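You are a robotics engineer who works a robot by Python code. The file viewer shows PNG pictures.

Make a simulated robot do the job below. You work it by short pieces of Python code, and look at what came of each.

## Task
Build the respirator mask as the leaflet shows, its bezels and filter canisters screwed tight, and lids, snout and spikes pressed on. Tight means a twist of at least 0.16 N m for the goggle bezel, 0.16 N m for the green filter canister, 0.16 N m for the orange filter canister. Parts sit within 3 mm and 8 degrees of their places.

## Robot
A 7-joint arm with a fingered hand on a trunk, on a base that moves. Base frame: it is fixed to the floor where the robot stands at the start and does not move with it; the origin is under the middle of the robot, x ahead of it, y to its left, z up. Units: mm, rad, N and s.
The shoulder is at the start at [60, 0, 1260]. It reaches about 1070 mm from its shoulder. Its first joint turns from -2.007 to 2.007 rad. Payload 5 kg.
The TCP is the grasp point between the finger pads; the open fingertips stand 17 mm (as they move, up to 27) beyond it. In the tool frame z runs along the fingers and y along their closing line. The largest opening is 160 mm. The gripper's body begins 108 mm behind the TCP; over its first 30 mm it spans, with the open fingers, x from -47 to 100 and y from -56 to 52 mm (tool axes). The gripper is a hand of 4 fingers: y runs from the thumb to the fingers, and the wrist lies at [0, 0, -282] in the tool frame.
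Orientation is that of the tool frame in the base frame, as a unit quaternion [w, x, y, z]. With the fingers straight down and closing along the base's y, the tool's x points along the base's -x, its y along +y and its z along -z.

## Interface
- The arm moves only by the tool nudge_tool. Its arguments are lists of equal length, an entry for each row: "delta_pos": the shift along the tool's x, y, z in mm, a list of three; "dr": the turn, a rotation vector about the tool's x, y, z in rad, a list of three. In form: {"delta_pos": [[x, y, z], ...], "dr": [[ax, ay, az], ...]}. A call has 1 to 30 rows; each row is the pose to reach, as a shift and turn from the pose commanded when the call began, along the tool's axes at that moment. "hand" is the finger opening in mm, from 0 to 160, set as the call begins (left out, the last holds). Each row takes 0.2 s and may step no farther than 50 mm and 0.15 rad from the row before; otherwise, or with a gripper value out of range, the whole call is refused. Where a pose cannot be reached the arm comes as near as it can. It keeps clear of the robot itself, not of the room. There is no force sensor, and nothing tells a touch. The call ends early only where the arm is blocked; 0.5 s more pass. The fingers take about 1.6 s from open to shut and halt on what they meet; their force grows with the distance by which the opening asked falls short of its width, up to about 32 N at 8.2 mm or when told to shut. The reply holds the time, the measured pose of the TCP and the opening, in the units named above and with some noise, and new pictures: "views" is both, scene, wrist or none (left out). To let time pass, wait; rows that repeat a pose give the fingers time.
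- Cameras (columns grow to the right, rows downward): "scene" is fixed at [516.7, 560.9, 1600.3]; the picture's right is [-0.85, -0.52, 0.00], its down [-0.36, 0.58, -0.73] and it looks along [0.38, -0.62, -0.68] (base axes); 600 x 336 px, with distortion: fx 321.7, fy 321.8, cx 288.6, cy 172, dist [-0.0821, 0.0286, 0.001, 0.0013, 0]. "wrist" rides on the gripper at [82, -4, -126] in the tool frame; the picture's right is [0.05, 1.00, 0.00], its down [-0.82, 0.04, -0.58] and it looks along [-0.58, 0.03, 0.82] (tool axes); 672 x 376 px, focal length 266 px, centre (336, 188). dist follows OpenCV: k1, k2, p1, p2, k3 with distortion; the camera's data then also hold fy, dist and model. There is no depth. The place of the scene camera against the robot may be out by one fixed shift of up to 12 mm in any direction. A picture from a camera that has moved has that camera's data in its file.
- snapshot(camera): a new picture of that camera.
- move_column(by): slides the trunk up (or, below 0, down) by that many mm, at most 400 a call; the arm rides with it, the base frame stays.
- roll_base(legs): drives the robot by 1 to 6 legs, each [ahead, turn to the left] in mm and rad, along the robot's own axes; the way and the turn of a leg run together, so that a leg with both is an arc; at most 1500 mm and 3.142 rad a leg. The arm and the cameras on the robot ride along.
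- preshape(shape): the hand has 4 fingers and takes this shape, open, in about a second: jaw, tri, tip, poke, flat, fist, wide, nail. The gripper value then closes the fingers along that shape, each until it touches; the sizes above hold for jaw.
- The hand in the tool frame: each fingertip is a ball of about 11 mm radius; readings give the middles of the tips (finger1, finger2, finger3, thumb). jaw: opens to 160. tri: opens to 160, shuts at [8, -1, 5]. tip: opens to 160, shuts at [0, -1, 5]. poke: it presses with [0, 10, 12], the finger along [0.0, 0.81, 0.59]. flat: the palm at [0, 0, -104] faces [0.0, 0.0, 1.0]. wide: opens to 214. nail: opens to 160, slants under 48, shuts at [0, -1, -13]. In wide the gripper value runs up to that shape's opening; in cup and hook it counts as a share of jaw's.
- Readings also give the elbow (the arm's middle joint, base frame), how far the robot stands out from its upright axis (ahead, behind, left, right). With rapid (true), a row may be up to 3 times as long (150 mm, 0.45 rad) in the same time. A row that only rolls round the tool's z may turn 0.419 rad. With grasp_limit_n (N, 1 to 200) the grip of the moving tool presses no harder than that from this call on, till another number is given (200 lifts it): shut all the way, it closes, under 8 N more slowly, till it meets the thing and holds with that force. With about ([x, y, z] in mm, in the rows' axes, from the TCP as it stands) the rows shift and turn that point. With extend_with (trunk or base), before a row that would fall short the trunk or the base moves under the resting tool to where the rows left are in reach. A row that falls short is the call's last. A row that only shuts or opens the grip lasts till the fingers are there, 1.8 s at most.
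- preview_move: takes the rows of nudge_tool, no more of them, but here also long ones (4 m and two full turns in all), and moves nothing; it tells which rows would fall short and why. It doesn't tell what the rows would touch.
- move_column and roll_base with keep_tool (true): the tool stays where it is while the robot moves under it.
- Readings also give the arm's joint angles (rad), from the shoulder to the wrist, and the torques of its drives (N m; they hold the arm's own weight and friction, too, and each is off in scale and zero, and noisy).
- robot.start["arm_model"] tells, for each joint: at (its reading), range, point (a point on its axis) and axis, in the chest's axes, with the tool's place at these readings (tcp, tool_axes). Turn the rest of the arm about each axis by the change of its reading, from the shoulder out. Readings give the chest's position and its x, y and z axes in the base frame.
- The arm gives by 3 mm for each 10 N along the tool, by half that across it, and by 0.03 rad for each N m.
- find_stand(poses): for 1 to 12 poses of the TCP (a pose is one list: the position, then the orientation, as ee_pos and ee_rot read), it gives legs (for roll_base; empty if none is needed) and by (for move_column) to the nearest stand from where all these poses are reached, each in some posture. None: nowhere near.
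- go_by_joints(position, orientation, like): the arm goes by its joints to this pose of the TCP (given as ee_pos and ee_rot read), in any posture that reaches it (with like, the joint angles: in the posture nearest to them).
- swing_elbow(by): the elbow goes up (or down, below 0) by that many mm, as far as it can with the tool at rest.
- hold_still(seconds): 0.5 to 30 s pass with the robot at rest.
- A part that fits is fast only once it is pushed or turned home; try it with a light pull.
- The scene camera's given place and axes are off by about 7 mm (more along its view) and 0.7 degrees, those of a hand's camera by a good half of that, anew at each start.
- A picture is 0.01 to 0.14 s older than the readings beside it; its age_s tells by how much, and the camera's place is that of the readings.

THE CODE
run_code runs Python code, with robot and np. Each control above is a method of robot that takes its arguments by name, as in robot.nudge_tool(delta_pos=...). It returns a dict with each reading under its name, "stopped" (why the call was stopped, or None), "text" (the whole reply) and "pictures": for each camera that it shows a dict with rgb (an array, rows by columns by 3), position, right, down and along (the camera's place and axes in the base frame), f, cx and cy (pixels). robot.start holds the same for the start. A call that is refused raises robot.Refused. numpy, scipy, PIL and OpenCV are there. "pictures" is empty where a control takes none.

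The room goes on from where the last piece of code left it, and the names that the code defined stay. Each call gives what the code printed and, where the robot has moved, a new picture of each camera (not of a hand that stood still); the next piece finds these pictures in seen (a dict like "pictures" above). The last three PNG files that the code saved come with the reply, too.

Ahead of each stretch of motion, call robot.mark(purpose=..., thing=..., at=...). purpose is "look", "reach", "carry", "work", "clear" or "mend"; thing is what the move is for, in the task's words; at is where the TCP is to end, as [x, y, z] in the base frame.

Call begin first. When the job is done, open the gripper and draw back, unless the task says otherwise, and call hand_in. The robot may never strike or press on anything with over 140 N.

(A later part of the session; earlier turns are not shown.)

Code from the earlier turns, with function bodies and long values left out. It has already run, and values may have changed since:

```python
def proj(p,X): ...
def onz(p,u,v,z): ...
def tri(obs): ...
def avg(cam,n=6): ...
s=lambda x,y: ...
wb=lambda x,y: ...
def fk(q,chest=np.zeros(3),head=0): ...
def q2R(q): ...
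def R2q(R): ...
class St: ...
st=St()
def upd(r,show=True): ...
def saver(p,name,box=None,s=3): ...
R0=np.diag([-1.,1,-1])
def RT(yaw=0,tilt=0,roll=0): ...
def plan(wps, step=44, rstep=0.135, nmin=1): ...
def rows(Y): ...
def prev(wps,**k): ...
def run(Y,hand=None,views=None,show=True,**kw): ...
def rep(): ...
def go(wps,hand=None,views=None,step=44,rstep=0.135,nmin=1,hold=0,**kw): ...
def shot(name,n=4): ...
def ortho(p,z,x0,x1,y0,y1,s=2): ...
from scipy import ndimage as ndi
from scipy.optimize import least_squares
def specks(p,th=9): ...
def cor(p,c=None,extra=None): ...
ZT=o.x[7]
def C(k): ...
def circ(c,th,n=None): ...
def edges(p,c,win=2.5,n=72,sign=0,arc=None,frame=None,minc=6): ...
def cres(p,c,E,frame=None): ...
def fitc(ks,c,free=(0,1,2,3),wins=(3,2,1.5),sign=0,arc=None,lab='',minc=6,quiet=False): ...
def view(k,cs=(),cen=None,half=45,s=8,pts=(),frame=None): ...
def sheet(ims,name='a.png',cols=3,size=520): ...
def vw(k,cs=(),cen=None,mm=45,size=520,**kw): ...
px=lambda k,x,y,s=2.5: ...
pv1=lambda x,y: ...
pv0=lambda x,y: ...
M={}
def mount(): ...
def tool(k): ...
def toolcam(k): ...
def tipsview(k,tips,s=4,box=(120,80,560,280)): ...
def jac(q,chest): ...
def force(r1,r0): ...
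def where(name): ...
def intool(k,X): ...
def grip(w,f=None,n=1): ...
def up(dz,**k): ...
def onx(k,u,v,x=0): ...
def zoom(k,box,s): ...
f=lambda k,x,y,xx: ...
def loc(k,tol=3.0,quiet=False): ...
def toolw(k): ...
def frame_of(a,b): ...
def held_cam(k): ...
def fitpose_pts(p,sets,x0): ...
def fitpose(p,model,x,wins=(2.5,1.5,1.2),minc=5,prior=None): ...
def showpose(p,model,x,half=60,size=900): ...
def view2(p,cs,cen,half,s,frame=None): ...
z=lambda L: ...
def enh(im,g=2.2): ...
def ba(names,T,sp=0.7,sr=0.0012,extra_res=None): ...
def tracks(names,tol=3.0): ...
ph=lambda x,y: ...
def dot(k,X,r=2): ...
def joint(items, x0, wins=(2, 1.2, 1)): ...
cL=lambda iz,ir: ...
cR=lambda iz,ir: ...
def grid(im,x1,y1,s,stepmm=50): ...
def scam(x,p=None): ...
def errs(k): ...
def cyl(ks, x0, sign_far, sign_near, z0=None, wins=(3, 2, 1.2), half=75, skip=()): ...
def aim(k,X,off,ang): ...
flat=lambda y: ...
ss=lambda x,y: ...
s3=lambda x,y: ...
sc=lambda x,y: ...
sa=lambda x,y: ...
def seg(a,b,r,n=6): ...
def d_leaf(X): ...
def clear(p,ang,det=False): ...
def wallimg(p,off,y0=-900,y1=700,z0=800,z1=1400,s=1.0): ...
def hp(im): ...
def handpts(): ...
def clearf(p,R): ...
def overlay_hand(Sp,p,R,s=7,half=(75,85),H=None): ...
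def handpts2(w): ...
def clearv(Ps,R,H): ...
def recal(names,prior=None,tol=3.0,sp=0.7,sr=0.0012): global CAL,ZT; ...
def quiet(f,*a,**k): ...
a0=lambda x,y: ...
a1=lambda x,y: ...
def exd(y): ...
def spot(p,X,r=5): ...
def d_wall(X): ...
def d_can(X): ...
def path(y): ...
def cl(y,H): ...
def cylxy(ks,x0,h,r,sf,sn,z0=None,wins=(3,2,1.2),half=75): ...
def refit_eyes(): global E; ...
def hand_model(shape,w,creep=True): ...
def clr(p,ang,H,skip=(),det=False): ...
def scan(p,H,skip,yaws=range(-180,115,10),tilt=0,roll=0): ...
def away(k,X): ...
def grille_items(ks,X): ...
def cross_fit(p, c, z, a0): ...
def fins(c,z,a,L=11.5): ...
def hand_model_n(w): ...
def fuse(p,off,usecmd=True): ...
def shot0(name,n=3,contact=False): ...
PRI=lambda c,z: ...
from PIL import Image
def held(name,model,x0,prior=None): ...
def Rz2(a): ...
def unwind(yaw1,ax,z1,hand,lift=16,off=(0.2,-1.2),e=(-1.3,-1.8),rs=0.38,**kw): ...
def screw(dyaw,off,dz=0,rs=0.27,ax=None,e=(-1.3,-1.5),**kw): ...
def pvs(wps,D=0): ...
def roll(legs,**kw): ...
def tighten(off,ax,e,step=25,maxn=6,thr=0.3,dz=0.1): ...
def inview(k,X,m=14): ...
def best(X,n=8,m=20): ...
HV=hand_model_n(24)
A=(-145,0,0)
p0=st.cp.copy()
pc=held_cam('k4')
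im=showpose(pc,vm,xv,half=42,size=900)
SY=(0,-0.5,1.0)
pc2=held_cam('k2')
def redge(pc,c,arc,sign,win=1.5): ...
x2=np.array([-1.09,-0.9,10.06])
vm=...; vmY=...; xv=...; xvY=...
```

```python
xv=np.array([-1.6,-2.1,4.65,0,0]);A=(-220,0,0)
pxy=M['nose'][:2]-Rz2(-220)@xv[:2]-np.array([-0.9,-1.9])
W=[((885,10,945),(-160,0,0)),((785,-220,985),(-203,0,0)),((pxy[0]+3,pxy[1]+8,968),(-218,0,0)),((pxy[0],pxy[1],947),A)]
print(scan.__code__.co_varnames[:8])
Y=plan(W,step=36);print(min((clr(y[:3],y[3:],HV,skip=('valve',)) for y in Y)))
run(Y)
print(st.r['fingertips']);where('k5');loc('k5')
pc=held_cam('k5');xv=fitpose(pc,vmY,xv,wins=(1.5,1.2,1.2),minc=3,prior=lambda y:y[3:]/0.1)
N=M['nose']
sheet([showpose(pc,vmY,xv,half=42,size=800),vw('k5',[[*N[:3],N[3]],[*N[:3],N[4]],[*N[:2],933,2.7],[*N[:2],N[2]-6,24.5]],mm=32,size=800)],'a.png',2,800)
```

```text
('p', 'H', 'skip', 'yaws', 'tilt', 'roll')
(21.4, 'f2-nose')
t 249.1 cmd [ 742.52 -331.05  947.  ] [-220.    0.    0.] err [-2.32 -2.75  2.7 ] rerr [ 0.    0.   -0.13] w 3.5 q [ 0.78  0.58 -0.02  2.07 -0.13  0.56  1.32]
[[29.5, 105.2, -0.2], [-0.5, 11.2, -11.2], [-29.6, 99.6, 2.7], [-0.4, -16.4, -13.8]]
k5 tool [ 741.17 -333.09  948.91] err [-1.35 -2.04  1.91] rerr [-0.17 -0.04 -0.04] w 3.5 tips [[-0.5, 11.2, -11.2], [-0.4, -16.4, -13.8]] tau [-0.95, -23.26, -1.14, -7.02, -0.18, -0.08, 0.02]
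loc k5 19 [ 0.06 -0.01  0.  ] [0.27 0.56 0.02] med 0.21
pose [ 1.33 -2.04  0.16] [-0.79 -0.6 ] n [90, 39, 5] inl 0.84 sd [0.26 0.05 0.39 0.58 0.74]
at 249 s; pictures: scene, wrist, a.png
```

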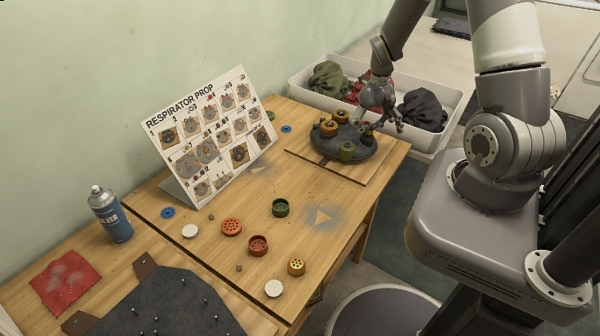

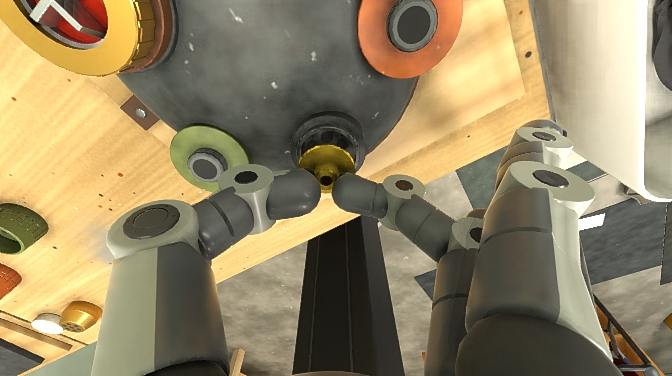

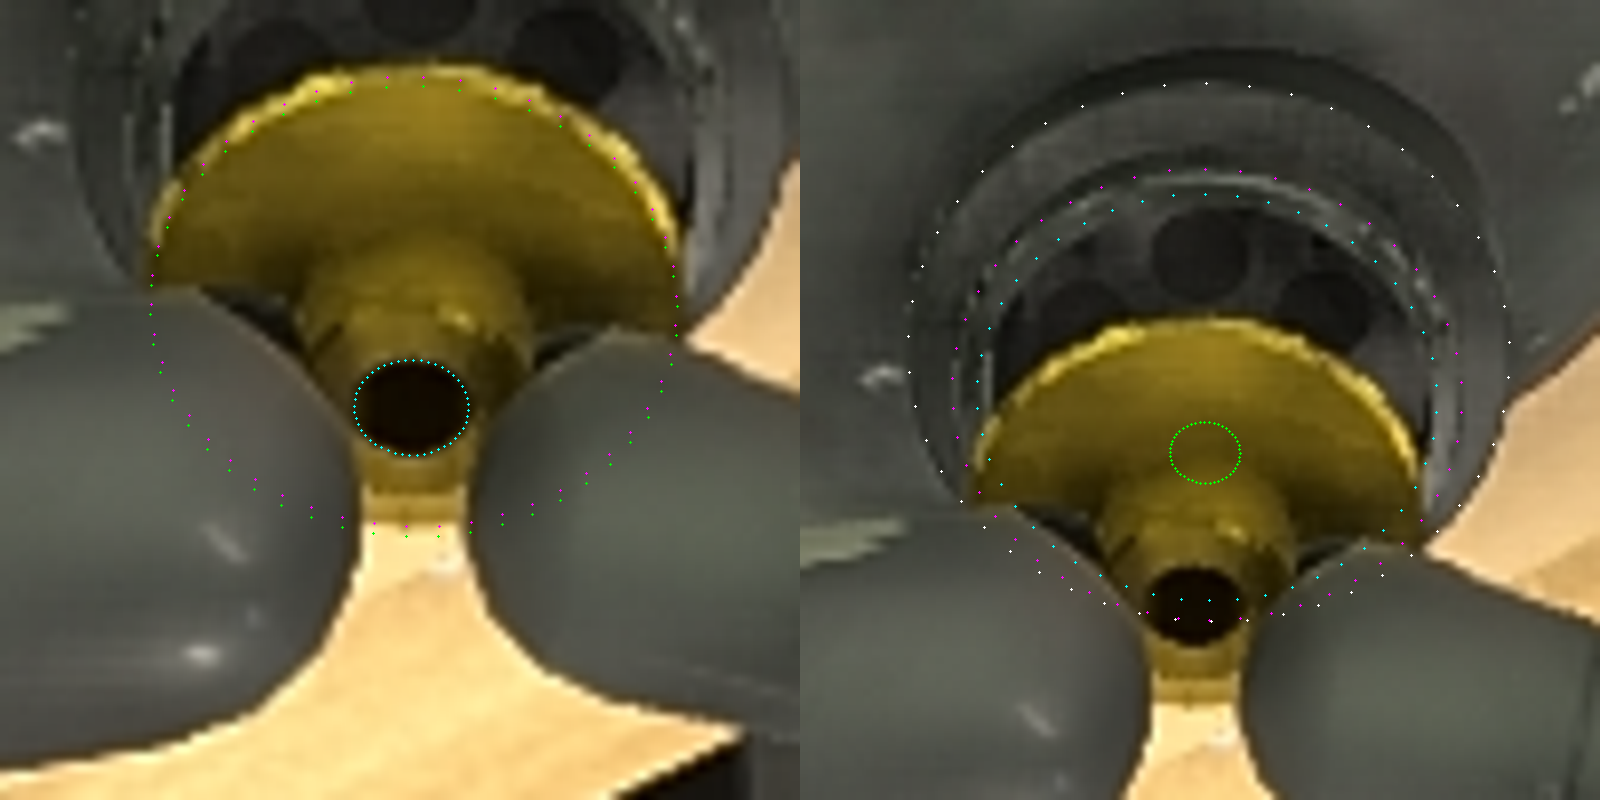

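```python
vmD=[(0,3.43,None,1),(-10.7,16.7,[(100,260)],(-0.5,-0.5,0.6))]
xv=fitpose(pc,vmD,[-1.6,-2.1,4.65,0,0],wins=(1.5,1.2,1.2),minc=3,prior=lambda y:y[3:]/0.05)
for k in ('k4','k5'):
    h=fitpose(held_cam(k),vmD[:1],[-1.6,-2.1,4.65,0,0],wins=(1.5,1.2),prior=lambda y:np.r_[y[3:]/0.001,(y[2]-4.65)/0.01])
tp,tR=toolw('k5');print('valve',tp+tR@R0@xv[:3],tp+tR@R0@h[:3])
n5=fitc(['k5'],[*N[:2],920.3,24.5],free=(0,1,3),arc=[(-40-100,-40+100)],sign=-1,wins=(1.5,1.2),minc=3,lab='shoulder')
n6=fitc(['k5'],[*N[:2],926.2,18.23],free=(0,1),arc=[(-40-80,-40+80)],sign=1,wins=(1.5,1.2),minc=3,lab='rim inner')
o6=fitc(['k5'],M['orange'],free=(0,1),sign=1,wins=(1.5,1.2),lab='orange');g6=fitc(['k5'],M['green'],free=(0,1),sign=1,wins=(1.5,1.2),lab='green')
sheet([showpose(pc,vmD,xv,half=42,size=800),np.clip(vw('k5',[n5,n6],mm=32,size=800)*1.8,0,255).astype(np.uint8)],'a.png',2,800)
```

```text
pose [-1.78 -1.98  4.73] [-0.54  1.51] n [90, 39] inl 0.98 sd [0.19 0.03 0.3  0.47 0.68]
pose [-1.59 -2.11  4.65] [ 0. -0.] n [87] inl 0.97 sd [0.03 0.03 0.   0.02 0.02]
pose [-1.73 -1.99  4.65] [-0.  0.] n [90] inl 1.0 sd [0.03 0.03 0.   0.02 0.02]
valve [ 744.1  -332.03  953.71] [ 744.06 -331.99  953.62]
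shoulder [ 744.58 -333.04  920.3    23.79] n [34] inl 1.0 med 0.19
rim inner [ 743.4  -331.83  926.2    18.23] n [31] inl 0.87 med 0.14
orange [ 774.91 -409.45  923.62    7.93] n [72] inl 1.0 med 0.06
green [ 784.73 -259.76  923.9     7.9 ] n [72] inl 1.0 med 0.05
at 249 s; pictures: a.png
```

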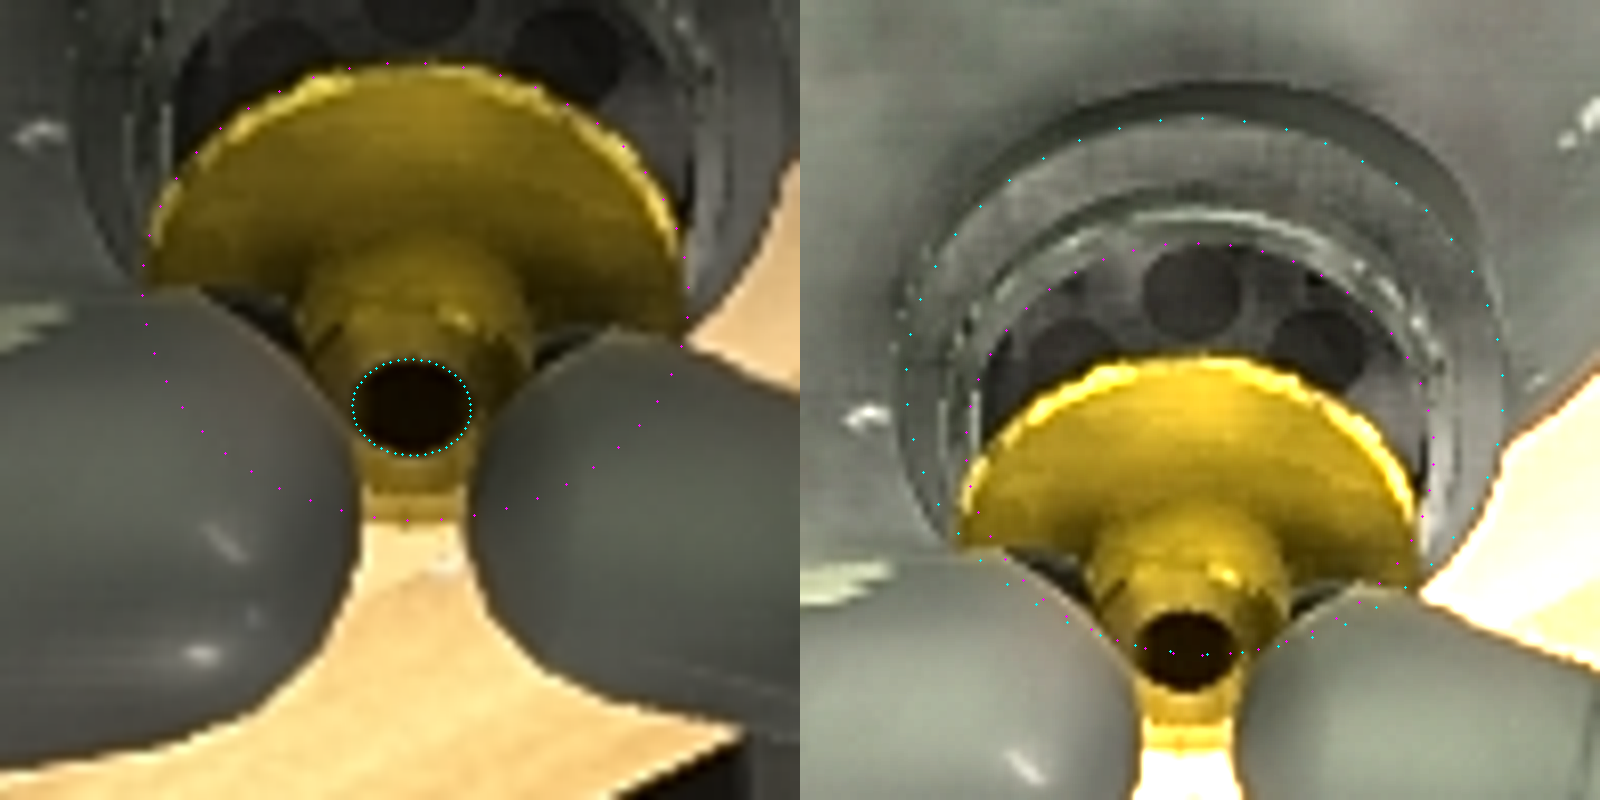

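```python
p0=st.cp+[0,-0.4,0];r0_=st.r
run([np.r_[p0+[0,0,-d],A] for d in (3,7,10,13)])
print(force(st.r,r0_)[0]);where('k6');loc('k6')
pc=held_cam('k6');xv=fitpose(pc,vmD,xv,wins=(1.5,1.2,1.2),minc=3,prior=lambda y:y[3:]/0.1)
tp,tR=toolw('k6');print('valve',tp+tR@R0@xv[:3])
sheet([np.clip(showpose(pc,vmD,xv,half=52,size=900)*1.5,0,255).astype(np.uint8)],'a.png',1,900)
```

```text
t 250.1 cmd [ 742.52 -331.45  934.  ] [-220.    0.    0.] err [-0.02 -3.05  1.7 ] rerr [-0.11  0.04 -0.13] w 3.5 q [ 0.78  0.62 -0.02  2.06 -0.12  0.53  1.32]
[ 1.   -0.11 -0.93]
k6 tool [ 742.49 -333.43  935.6 ] err [-0.03 -1.98  1.6 ] rerr [-0.17 -0.   -0.02] w 3.5 tips [[-0.5, 11.2, -11.2], [-0.2, -18.3, -12.8]] tau [-0.28, -22.95, -0.65, -7.5, 0.0, -0.22, -0.04]
loc k6 16 [0.02 0.01 0.01] [-0.05  0.95 -0.04] med 0.24
pose [-2.4  -2.19  5.45] [ 1.96 -4.62] n [90, 39] inl 0.98 sd [0.22 0.03 0.33 0.43 0.67]
valve [ 745.66 -332.3   941.05]
at 250 s; pictures: scene, wrist, a.png
```

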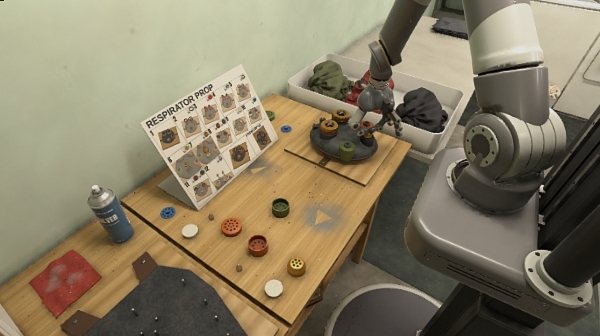

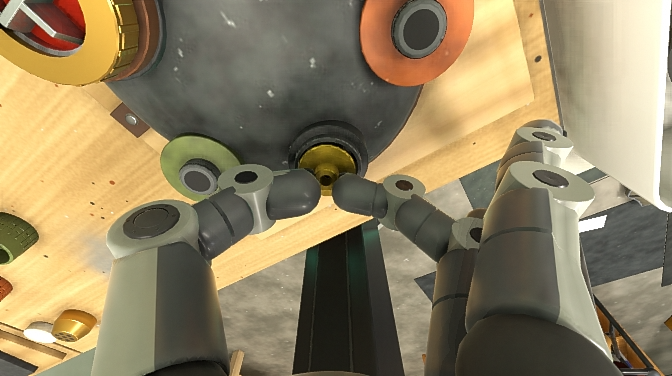

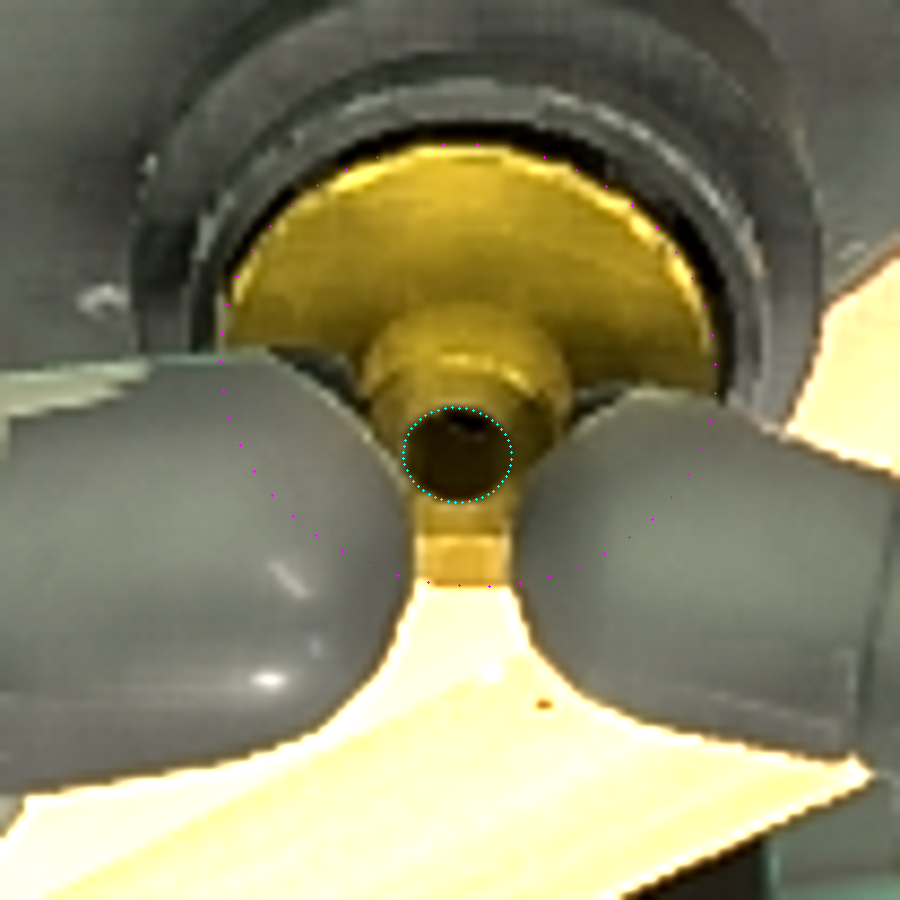

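```python
p0=st.cp+[-1.2,0,0]
run([np.r_[p0+[0,0,-d],A] for d in (1.5,4.5,7.6)])
print(force(st.r,r0_)[0]);where('k7');loc('k7')
pc=held_cam('k7');xv=fitpose(pc,vmD,xv,wins=(1.5,1.2,1.2),minc=3,prior=lambda y:y[3:]/0.1)
tp,tR=toolw('k7');print('valve',tp+tR@R0@xv[:3])
sheet([np.clip(showpose(pc,vmD,xv,half=52,size=900)*1.5,0,255).astype(np.uint8)],'a.png',1,900)
```

```text
t 251.0 cmd [ 741.32 -331.45  926.4 ] [-220.    0.    0.] err [-0.42 -1.85  1.4 ] rerr [-0.11  0.04 -0.13] w 3.4 q [ 0.78  0.63 -0.02  2.07 -0.11  0.51  1.33]
[-0.06  0.22  1.13]
k7 tool [ 741.07 -332.72  927.65] err [-0.25 -1.27  1.25] rerr [-0.11  0.04  0.03] w 3.4 tips [[-0.5, 11.2, -11.2], [-0.2, -18.3, -12.8]] tau [-0.43, -23.96, -1.07, -6.78, -0.07, -0.07, 0.02]
loc k7 13 [ 0.01 -0.03  0.  ] [0.24 0.09 0.22] med 0.2
pose [-1.56 -2.13  4.25] [ 1.39 -5.54] n [84, 23] inl 0.85 sd [0.33 0.04 0.48 0.73 0.81]
valve [ 743.93 -331.99  932.08]
at 251 s; pictures: scene, wrist, a.png
```

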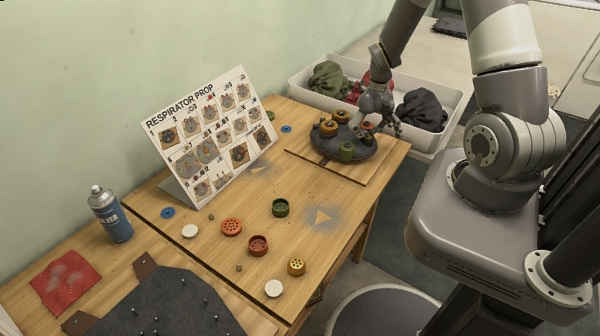

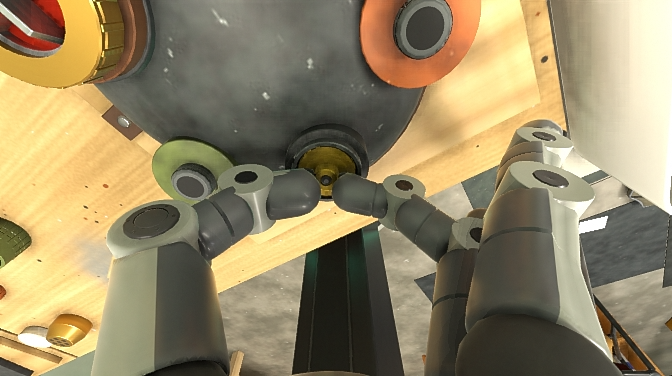

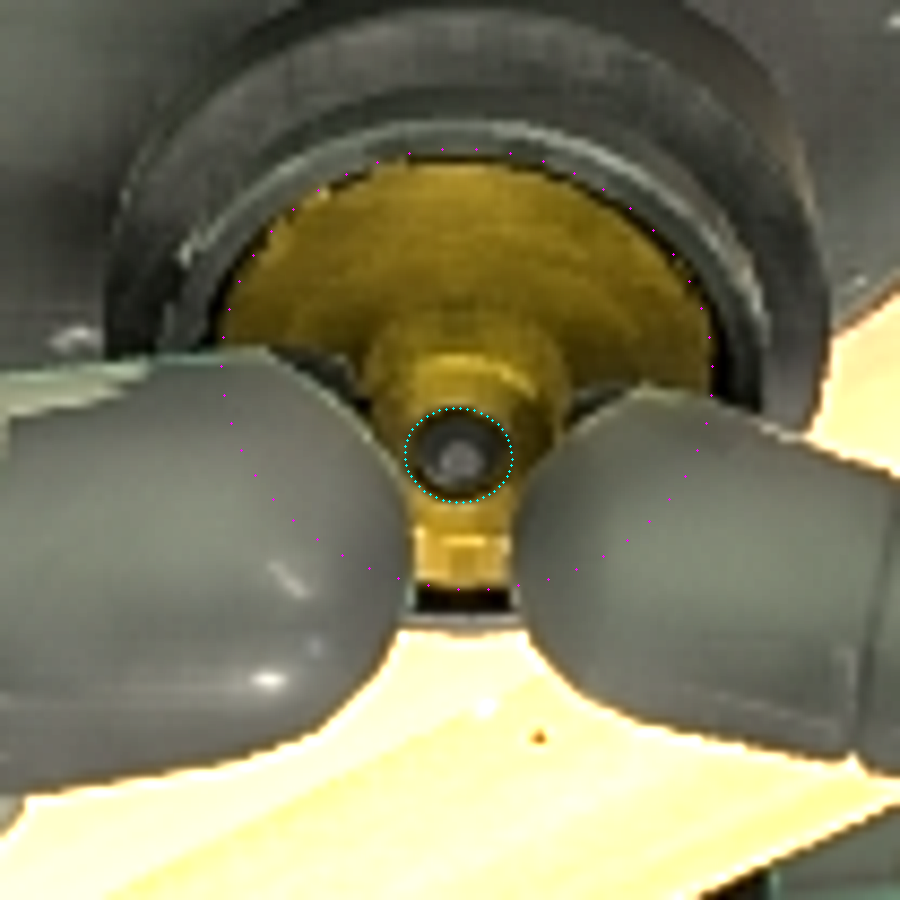

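```python
robot.mark(purpose='clear',thing='yellow valve',at=[741.3,-331.5,955])
p0=st.cp.copy()
run([np.r_[p0+[0,0,d],A] for d in (0,0,3,12,28)],hand=22,grasp_limit_n=200)
where('k8');loc('k8')
vv=fitc(['k8'],[*N[:2],931.6,6.43],free=(0,1,2),sign=(-0.5,-0.5,0.3),wins=(1.5,1.2),lab='knob')
sheet([vw('k8',[[*N[:2],931.6,6.43],[*N[:2],922,16.7],[*N[:3],N[3]]],mm=28,size=800)],'a.png',1,800)
sk=['f1','f2','f3','j11','i10','k2','k5','k3']
S_=fitc(['f1','f3','f2','j11','i10'],[723,181.8,871.5,16.3],wins=(2.5,1.5,1.2),lab='snout top')
sheet([vw(k,[S_,[*S_[:2],ZT,24],[*S_[:2],ZT+13,24]],cen=[723,181.8,856],mm=38) for k in sk],'b.png',4,400)
```

```text
t 253.3 cmd [ 741.32 -331.45  954.4 ] [-220.    0.    0.] err [-0.32 -2.55  2.4 ] rerr [-0.15 -0.07 -0.13] w 21.9 q [ 0.79  0.57  0.    2.08 -0.15  0.57  1.33]
k8 tool [ 741.1  -333.41  955.42] err [-0.22 -1.96  1.02] rerr [-0.31 -0.11 -0.07] w 21.9 tips [[-0.3, 21.0, -10.9], [-0.2, -24.1, -13.2]] tau [-0.83, -23.27, -1.04, -7.26, -0.07, 0.05, -0.06]
loc k8 19 [0.06 0.04 0.06] [-0.11  0.48  0.38] med 0.22
knob [ 747.59 -335.03  940.09    6.43] n [72] inl 0.86 med 0.17
snout top [722.26 181.47 870.21  16.76] n [67, 67, 40, 71, 65] inl 0.77 med 0.28
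at 253 s; pictures: scene, wrist, a.png, b.png
```

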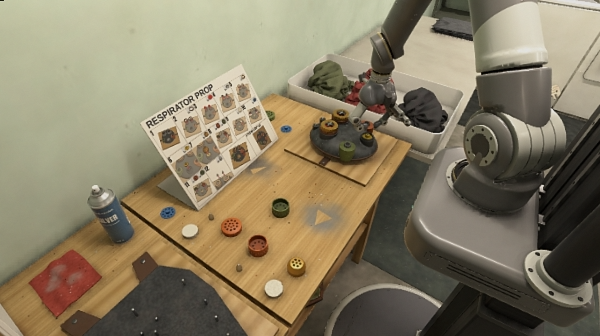

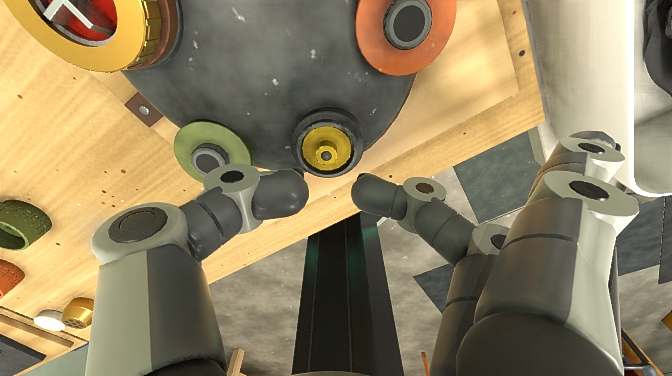

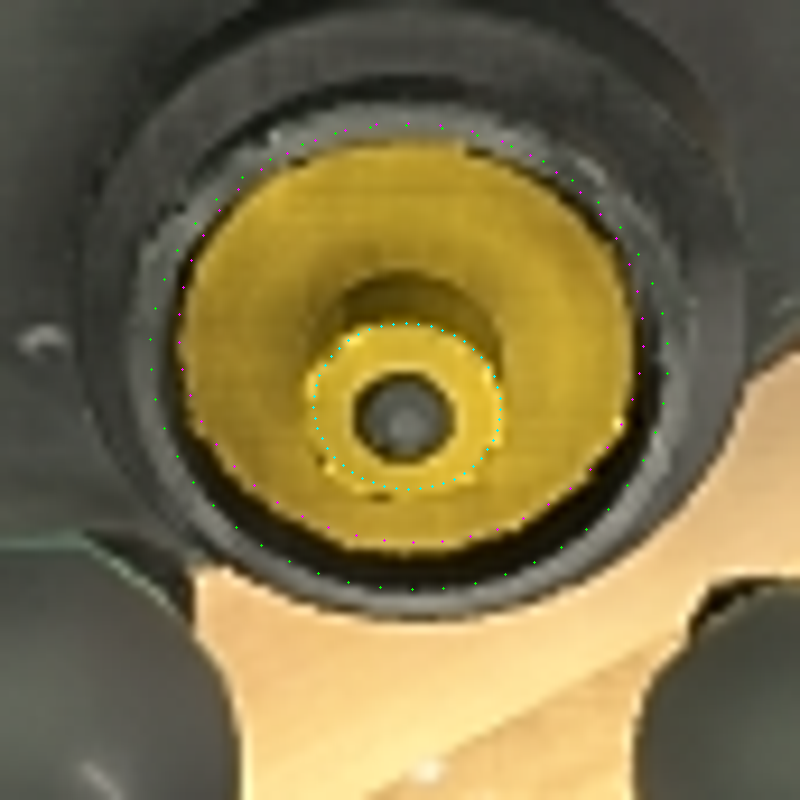

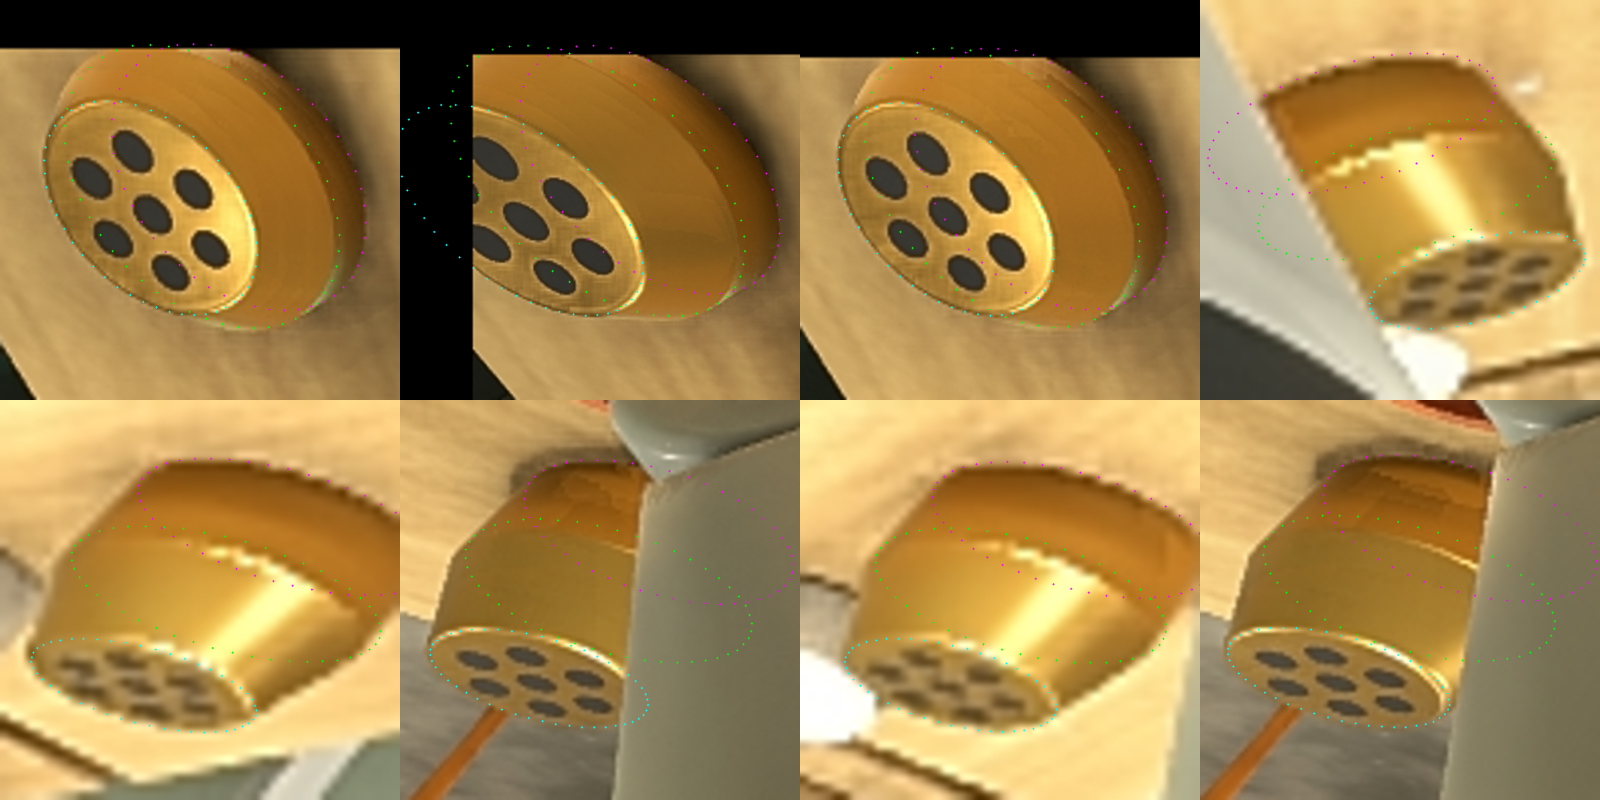

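```python
robot.mark(purpose='reach',thing='snout',at=[722.3,181.5,858])
W=[((745,-270,985),(-208,0,0)),((745,0,975),(-160,0,0)),((724,183,917),(-120,0,0))]
Y=plan(W);print(len(Y),min((clr(y[:3],y[3:],HV) for y in Y)));r=prev(W)
assert 'every row' in r['text']
run(Y)
r=robot.preshape(shape='jaw');upd(r)
where('l1');loc('l1')
S1=fitc(['l1'],S_,free=(0,1),wins=(2,1.2),lab='snout')
hc=fitc(['l1'],[*S1[:3],3.0],free=(0,1,3),sign=1,wins=(1.5,1.2),lab='centre hole')
sheet([vw('l1',[S1,hc,[*S1[:2],ZT,24],[*S1[:2],ZT+15.5,24]],mm=36,size=800)],'a.png',1,800)
```

```text
15 (35.4, 'f1-canO')
every row is in reach
fingertips at the last pose, as now bent (base frame): [[844.0, 146.0, 929.0], [742.0, 170.0, 929.0], [817.0, 92.0, 933.0], [703.0, 193.0, 932.0]]
t 256.8 cmd [724. 183. 917.] [-120.    0.    0.] err [ 0.1 -3.5 -0.4] rerr [-0.16  0.04  0.  ] w 21.9 q [-0.28  0.55  0.27  2.38 -0.65  0.31  1.51]
t 257.7 p [723.7 179.6 916.8] rot [0.0, 0.866, 0.5, 0.0] w 160.0 stop None q [-0.27  0.55  0.27  2.38 -0.65  0.3   1.51]
l1 tool [723.64 180.91 916.95] err [-0.36 -2.09 -0.05] rerr [ 0.06 -0.03 -0.01] w 160.0 tips [[-0.2, 88.4, 7.3], [0.4, -89.2, 4.9]] tau [-0.44, -19.47, 0.81, -4.24, -0.11, 0.0, 0.01]
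loc l1 16 [-0.07  0.03  0.01] [-0.48 -0.06 -0.12] med 0.24
snout [721.93 181.58 870.21  16.76] n [54] inl 0.72 med 0.24
centre hole [722.5  181.36 870.21   3.01] n [72] inl 1.0 med 0.04
at 258 s; pictures: scene, wrist, a.png
```

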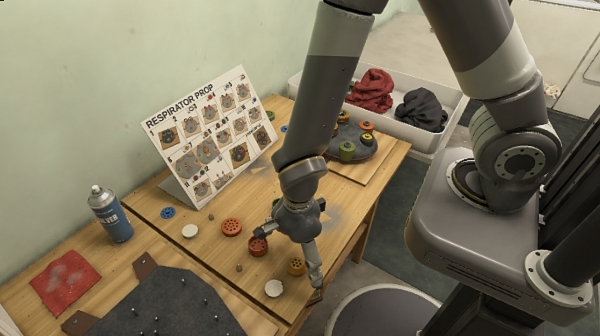

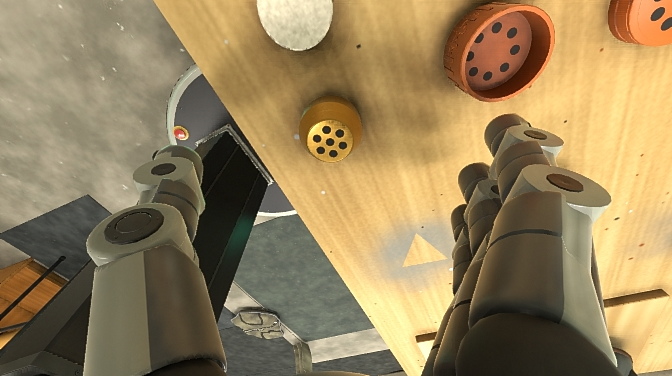

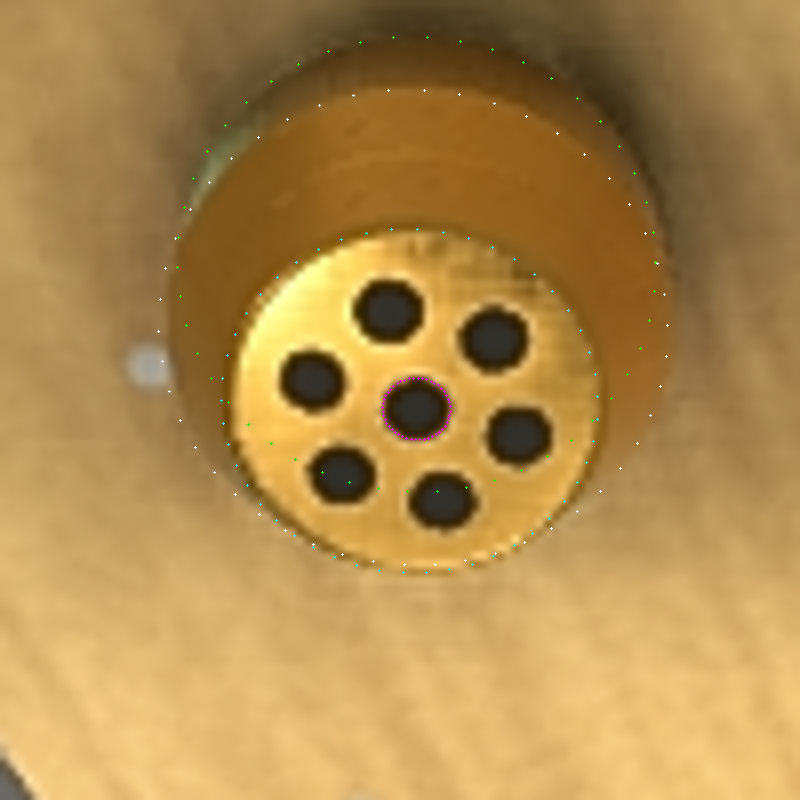

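```python
def dots(p,Xs,r_mm,thr=None):
    # centroids of dark dots expected at Xs (camera dict p)
    g=p['rgb'].astype(float)[...,0];out=[]
    for X in Xs:
        u,v=proj(p,X)[0];rp=r_mm*p['f']/((np.array(X)-p['position'])@p['along'])*1.45
        for it in range(3):
            u0,v0=int(round(u)),int(round(v));R_=int(np.ceil(rp))+1
            if not(R_<u0<672-R_ and R_<v0<376-R_): u=np.nan;break
            yy,xx=np.mgrid[v0-R_:v0+R_+1,u0-R_:u0+R_+1];wv=g[yy,xx];d=np.hypot(xx-u,yy-v)
            bg=np.median(wv[(d>rp*0.85)&(d<rp*1.1)]);lo=np.percentile(wv[d<rp*0.6],20)
            wt=np.clip(((bg+lo)/2-wv)/(bg-lo+1e-6)*1.6+0.5,0,1)*(d<rp)
            u,v=(wt*xx).sum()/wt.sum(),(wt*yy).sum()/wt.sum()
        out.append((u,v))
    return np.array(out)
def hexpat(x,R_):
    a=np.radians(x[5]+60*np.arange(6));L=np.vstack([[0,0,0],np.c_[R_*np.cos(a),R_*np.sin(a),np.zeros(6)]])
    return x[:3]+L@frame_of(x[3],x[4]).T
def fitpat(p,pat,x,r_mm,prior,n=2,use=None,show=True):
    x=np.array(x,float)
    for it in range(n):
        uv=dots(p,pat(x),r_mm);ok=~np.isnan(uv[:,0])
        if use is not None: ok&=use
        o=least_squares(lambda y:np.r_[((proj(p,pat(y))-uv)[ok]/0.08).ravel(),prior(y)],x,x_scale=[1,1,1,.02,.02,1]+[1]*(len(x)-6),loss='soft_l1');x=o.x
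    if show: print('pat',x[:3],np.degrees(x[3:5]),x[5:],'n',ok.sum(),'rms px',(0.08*np.sqrt(np.mean(o.fun[:2*ok.sum()]**2))).round(3),'sd',np.sqrt(np.diag(np.linalg.pinv(o.jac.T@o.jac)))[:5]*[1,1,1,57,57])
    return x
p=C('l1');X1=onz(p,*(proj(p,hc[:3])[0]),870.2)
best_=min(((np.mean([ndi.map_coordinates(p['rgb'][...,0].astype(float),proj(p,hexpat(np.r_[hc[:3],0,0,a],9.6))[:,::-1].T,order=1)]),a) for a in range(60)));print(best_)
xs=fitpat(p,lambda y:hexpat(y,y[6]),np.r_[hc[:3],0,0,best_[1],9.6],3.0,lambda y:np.r_[(y[2]-870.2)/0.01,y[3:5]/0.0005]);RS=xs[6]
A=(-120,0,0);tg=aim('l1',[xs[0],xs[1],858.2],[0,2.0,0],A);print(tg)
run(np.array([np.r_[tg[:2],zz,A] for zz in (914,908,900,890,878,866,860,tg[2])]),hand=66,grasp_limit_n=200)
where('l2');loc('l2');tp,tR=toolw('l2')
x0=np.r_[R0@tR.T@(xs[:3]-tp),0,0,xs[5]+120];print(x0)
xh=fitpat(held_cam('l2'),lambda y:hexpat(y,RS),x0,3.0,lambda y:y[3:5]/0.002)
if np.hypot(xh[0],xh[1]-2)<1.8:
    grip(12,12,n=4);where('l3');print(st.r['fingertips'])
    xh=fitpat(held_cam('l3'),lambda y:hexpat(y,RS),xh,3.0,lambda y:y[3:5]/0.05,n=3)
    Image.fromarray(zoom('l3',(240,90,420,250),6)).save('a.png')
```

```text
(np.float64(50.09702373329695), 16)
pat [722.52 181.38 870.2 ] [-0.  0.] [16.93  9.53] n 7 rms px 0.03 sd [0.02 0.03 0.01 0.03 0.03]
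[721.68 184.67 858.26]
t 259.8 cmd [721.68 184.67 858.26] [-120.    0.    0.] err [-0.28 -1.67  0.34] rerr [0. 0. 0.] w 67.8 q [-0.44  0.71  0.1   2.34 -0.66  0.13  1.63]
l2 tool [721.46 182.91 858.67] err [-0.22 -1.77  0.4 ] rerr [-0.06 -0.09  0.01] w 67.8 tips [[-0.2, 41.6, 5.8], [0.4, -49.3, 3.8]] tau [-0.89, -21.3, -0.43, -2.47, -0.01, -0.09, 0.04]
loc l2 6 [0.   0.03 0.02] [-0.11  0.07 -0.02] med 0.17
[  0.78   1.87  11.53   0.     0.   136.93]
pat [ 0.89  1.84 11.49] [-0.01  0.02] [136.83] n 7 rms px 0.055 sd [0.2  0.02 0.27 0.11 0.11]
grip t 261.2 w 36.8 tips [[-0.2, 32.6, 7.2], [-0.3, -32.0, 2.6]]
l3 tool [721.42 182.91 858.87] err [-0.27 -1.76  0.61] rerr [-0.06 -0.13  0.  ] w 36.8 tips [[-0.2, 32.6, 7.2], [-0.3, -32.0, 2.6]] tau [-0.57, -20.26, -0.26, -2.8, -0.08, -0.02, -0.01]
[[30.3, 21.3, 5.3], [-0.2, 32.6, 7.2], [-30.3, 20.7, 4.6], [-0.3, -32.0, 2.6]]
pat [ 0.74  3.08 12.15] [-2.55  0.15] [136.16] n 7 rms px 0.022 sd [0.23 0.02 0.3  0.33 0.33]
at 261 s; pictures: scene, wrist, a.png
```

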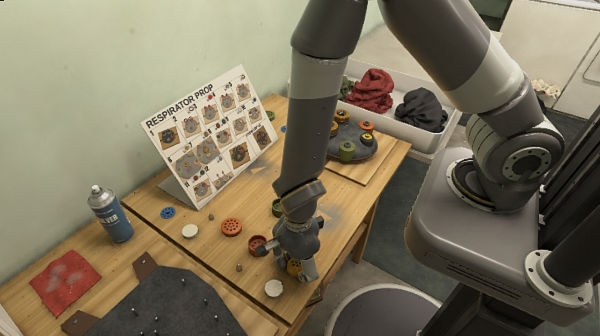

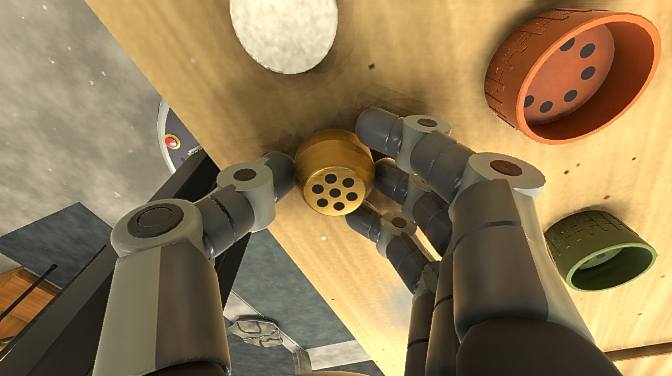

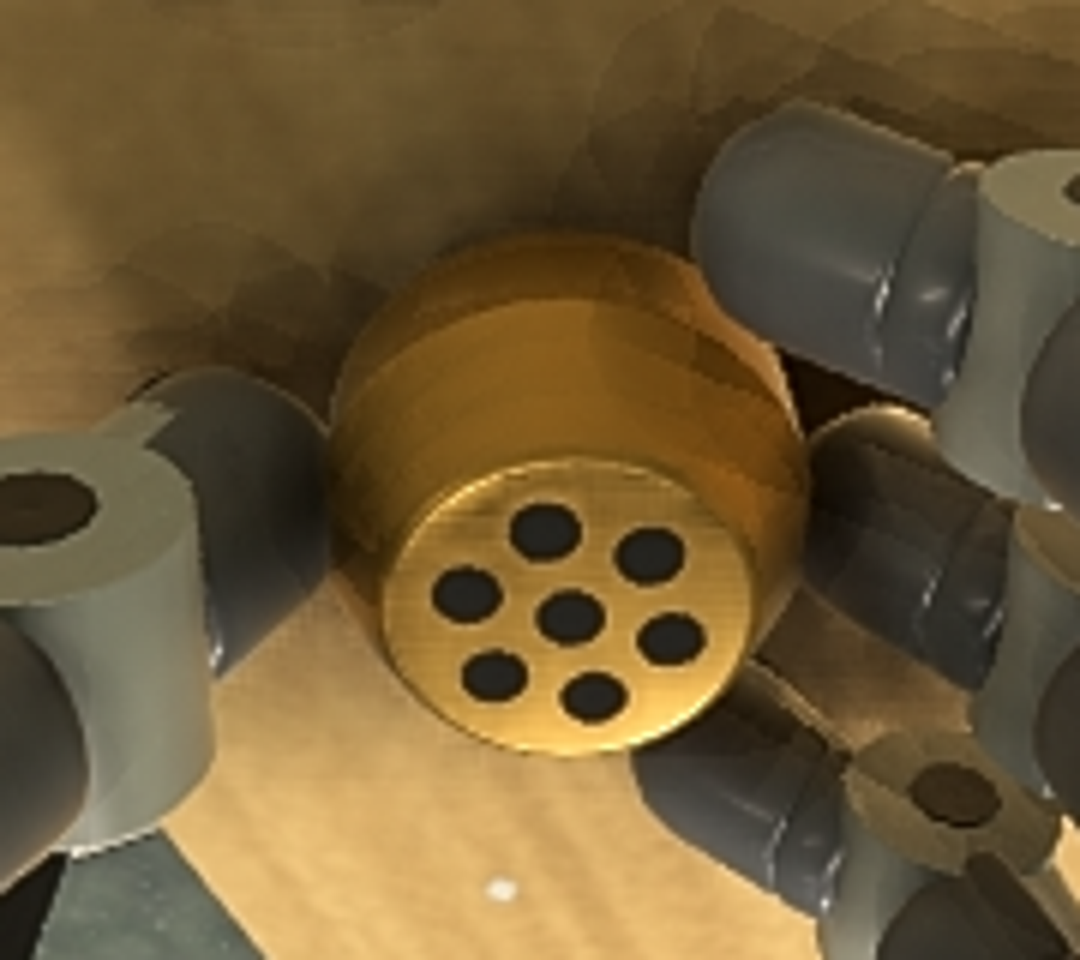

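```python
def bottom(x,h): return x[:3]-frame_of(x[3],x[4])[:,2]*h
print(bottom(xh,29.6))
A=(-30,0,0);ob=bottom(xh,29.6)
pxy=M['nose'][:2]-Rz2(A[0])@ob[:2]-np.array([-0.6,-1.8])
robot.mark(purpose='carry',thing='snout',at=[pxy[0],pxy[1],938])
p0=st.cp.copy()
W=[((728,130,930),(-108,0,0)),((742,-200,982),(-52,0,0)),((pxy[0],pxy[1]+5,974),(-32,0,0)),((pxy[0],pxy[1],956),A)]
def liftplan(W,ds=(4,11,20),**k):
    p0=st.cp.copy();st.cp=p0+[0,0,ds[-1]]
    try: Y2=plan(W,**k)
    finally: st.cp=p0
    return np.vstack([[np.r_[p0+[0,0,d],st.ang] for d in ds],Y2])
def pvY(Y):
    dp,dr=rows(Y[:30]);t=robot.preview_move(delta_pos=dp,dr=dr)['text'].split('\n')[0];print(len(Y),t);return 'every row' in t
Y=liftplan(W,step=40);assert pvY(Y)
run(Y)
where('l4');loc('l4');print(st.r['fingertips'])
xh=fitpat(held_cam('l4'),lambda y:hexpat(y,RS),xh,3.0,lambda y:y[3:5]/0.1,n=3)
def inworld(k,x,h):
    tp,tR=toolw(k);Rw=tR@R0;n=Rw@frame_of(x[3],x[4])[:,2];top=tp+Rw@x[:3]
    print('top',top,'bottom',top-n*h,'lean deg',np.degrees(n[:2]));return top,top-n*h,n
inworld('l4',xh,29.6)
sheet([np.clip(vw('l4',[[*N[:3],N[4]],[*N[:2],920.3,24.2]],cen=[*N[:2],940],mm=42,size=800)*1.4,0,255).astype(np.uint8)],'a.png',1,800)
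```

```text
[  0.66   1.76 -17.42]
19 every row is in reach
t 265.5 cmd [ 743.35 -331.77  956.  ] [-30.   0.   0.] err [ 0.65 -1.83  2.  ] rerr [ 0.2   0.3  -0.13] w 36.6 q [ 1.4   0.72  0.73  2.06 -0.98  0.78 -1.4 ]
l4 tool [ 743.26 -333.91  956.99] err [-0.09 -2.14  0.99] rerr [ 0.23  0.18 -0.03] w 36.6 tips [[-0.2, 32.6, 7.2], [-0.3, -32.0, 2.6]] tau [0.17, -21.58, 4.86, -6.3, -0.09, 0.15, -0.02]
loc l4 14 [ 0.07  0.05 -0.08] [-0.26  0.2  -0.04] med 0.39
[[30.3, 21.3, 5.3], [-0.2, 32.6, 7.2], [-29.5, 20.6, 5.4], [-0.3, -32.0, 2.6]]
pat [ 1.07  3.   11.85] [-1.79  0.03] [136.39] n 7 rms px 0.027 sd [0.26 0.02 0.35 0.33 0.34]
top [ 745.3  -331.67  968.69] bottom [ 744.71 -332.31  939.11] lean deg [1.15 1.24]
at 265 s; pictures: scene, wrist, a.png
```

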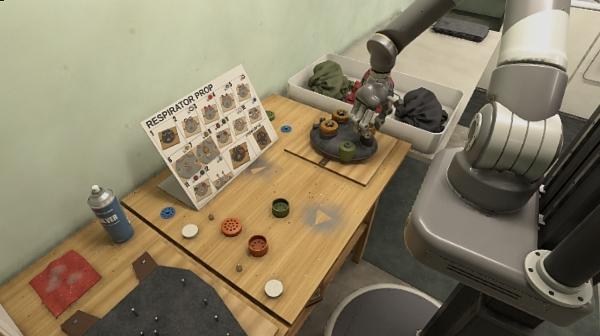

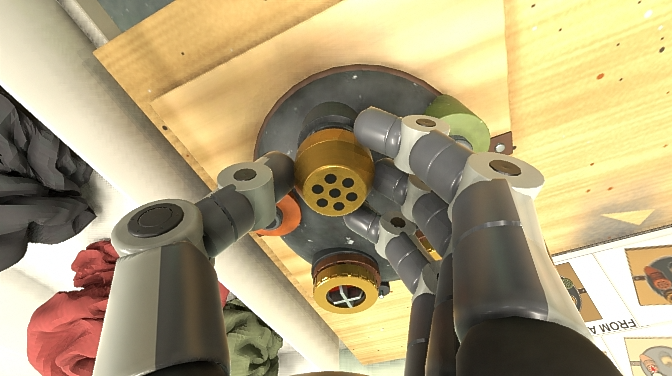

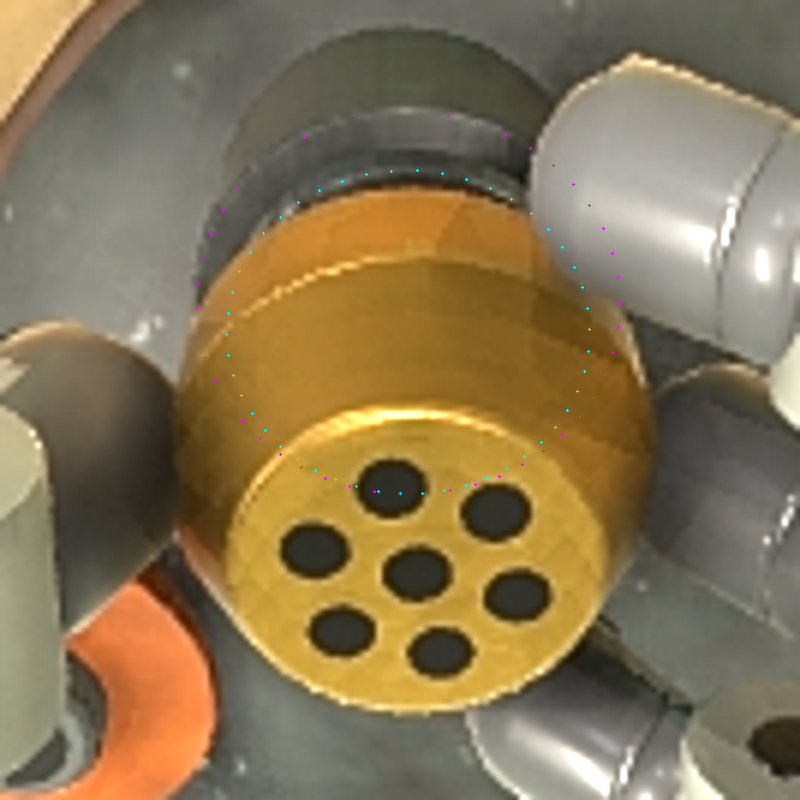

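```python
sh=fitc(['i5','i6','i7','i12','j6','k8'],[*N[:2],920.3,24.3],free=(2,3),sign=-1,wins=(1.5,1.2),minc=4,lab='shoulder map')
a=away('l4',N)+180
s4=fitc(['l4'],sh,free=(0,1),arc=[(a-45,a+85)],sign=-1,wins=(1.5,1.2),minc=3,lab='shoulder l4')
r4=fitc(['l4'],[*N[:3],N[4]],free=(0,1),arc=[(a-40,a+50)],sign=-1,wins=(1.2,1.2),minc=3,lab='rim l4')
e4=fitc(['l4'],[867.1,-383.2,946.3,17.86],free=(0,1),wins=(1.5,1.2),lab='bezelR l4')
sheet([np.clip(vw('l4',[s4,r4],cen=[*N[:2],925],mm=32,size=800)*1.6,0,255).astype(np.uint8)],'a.png',1,800)
```

```text
shoulder map [ 744.2  -332.37  919.77   24.18] n [64, 63, 66, 66, 66, 63] inl 0.77 med 0.28
shoulder l4 [ 743.74 -332.28  919.77   24.18] n [16] inl 0.94 med 0.08
rim l4 [ 743.83 -331.89  926.22   20.21] n [15] inl 0.93 med 0.09
bezelR l4 [ 867.15 -383.3   946.3    17.86] n [72] inl 0.99 med 0.09
at 265 s; pictures: a.png
```

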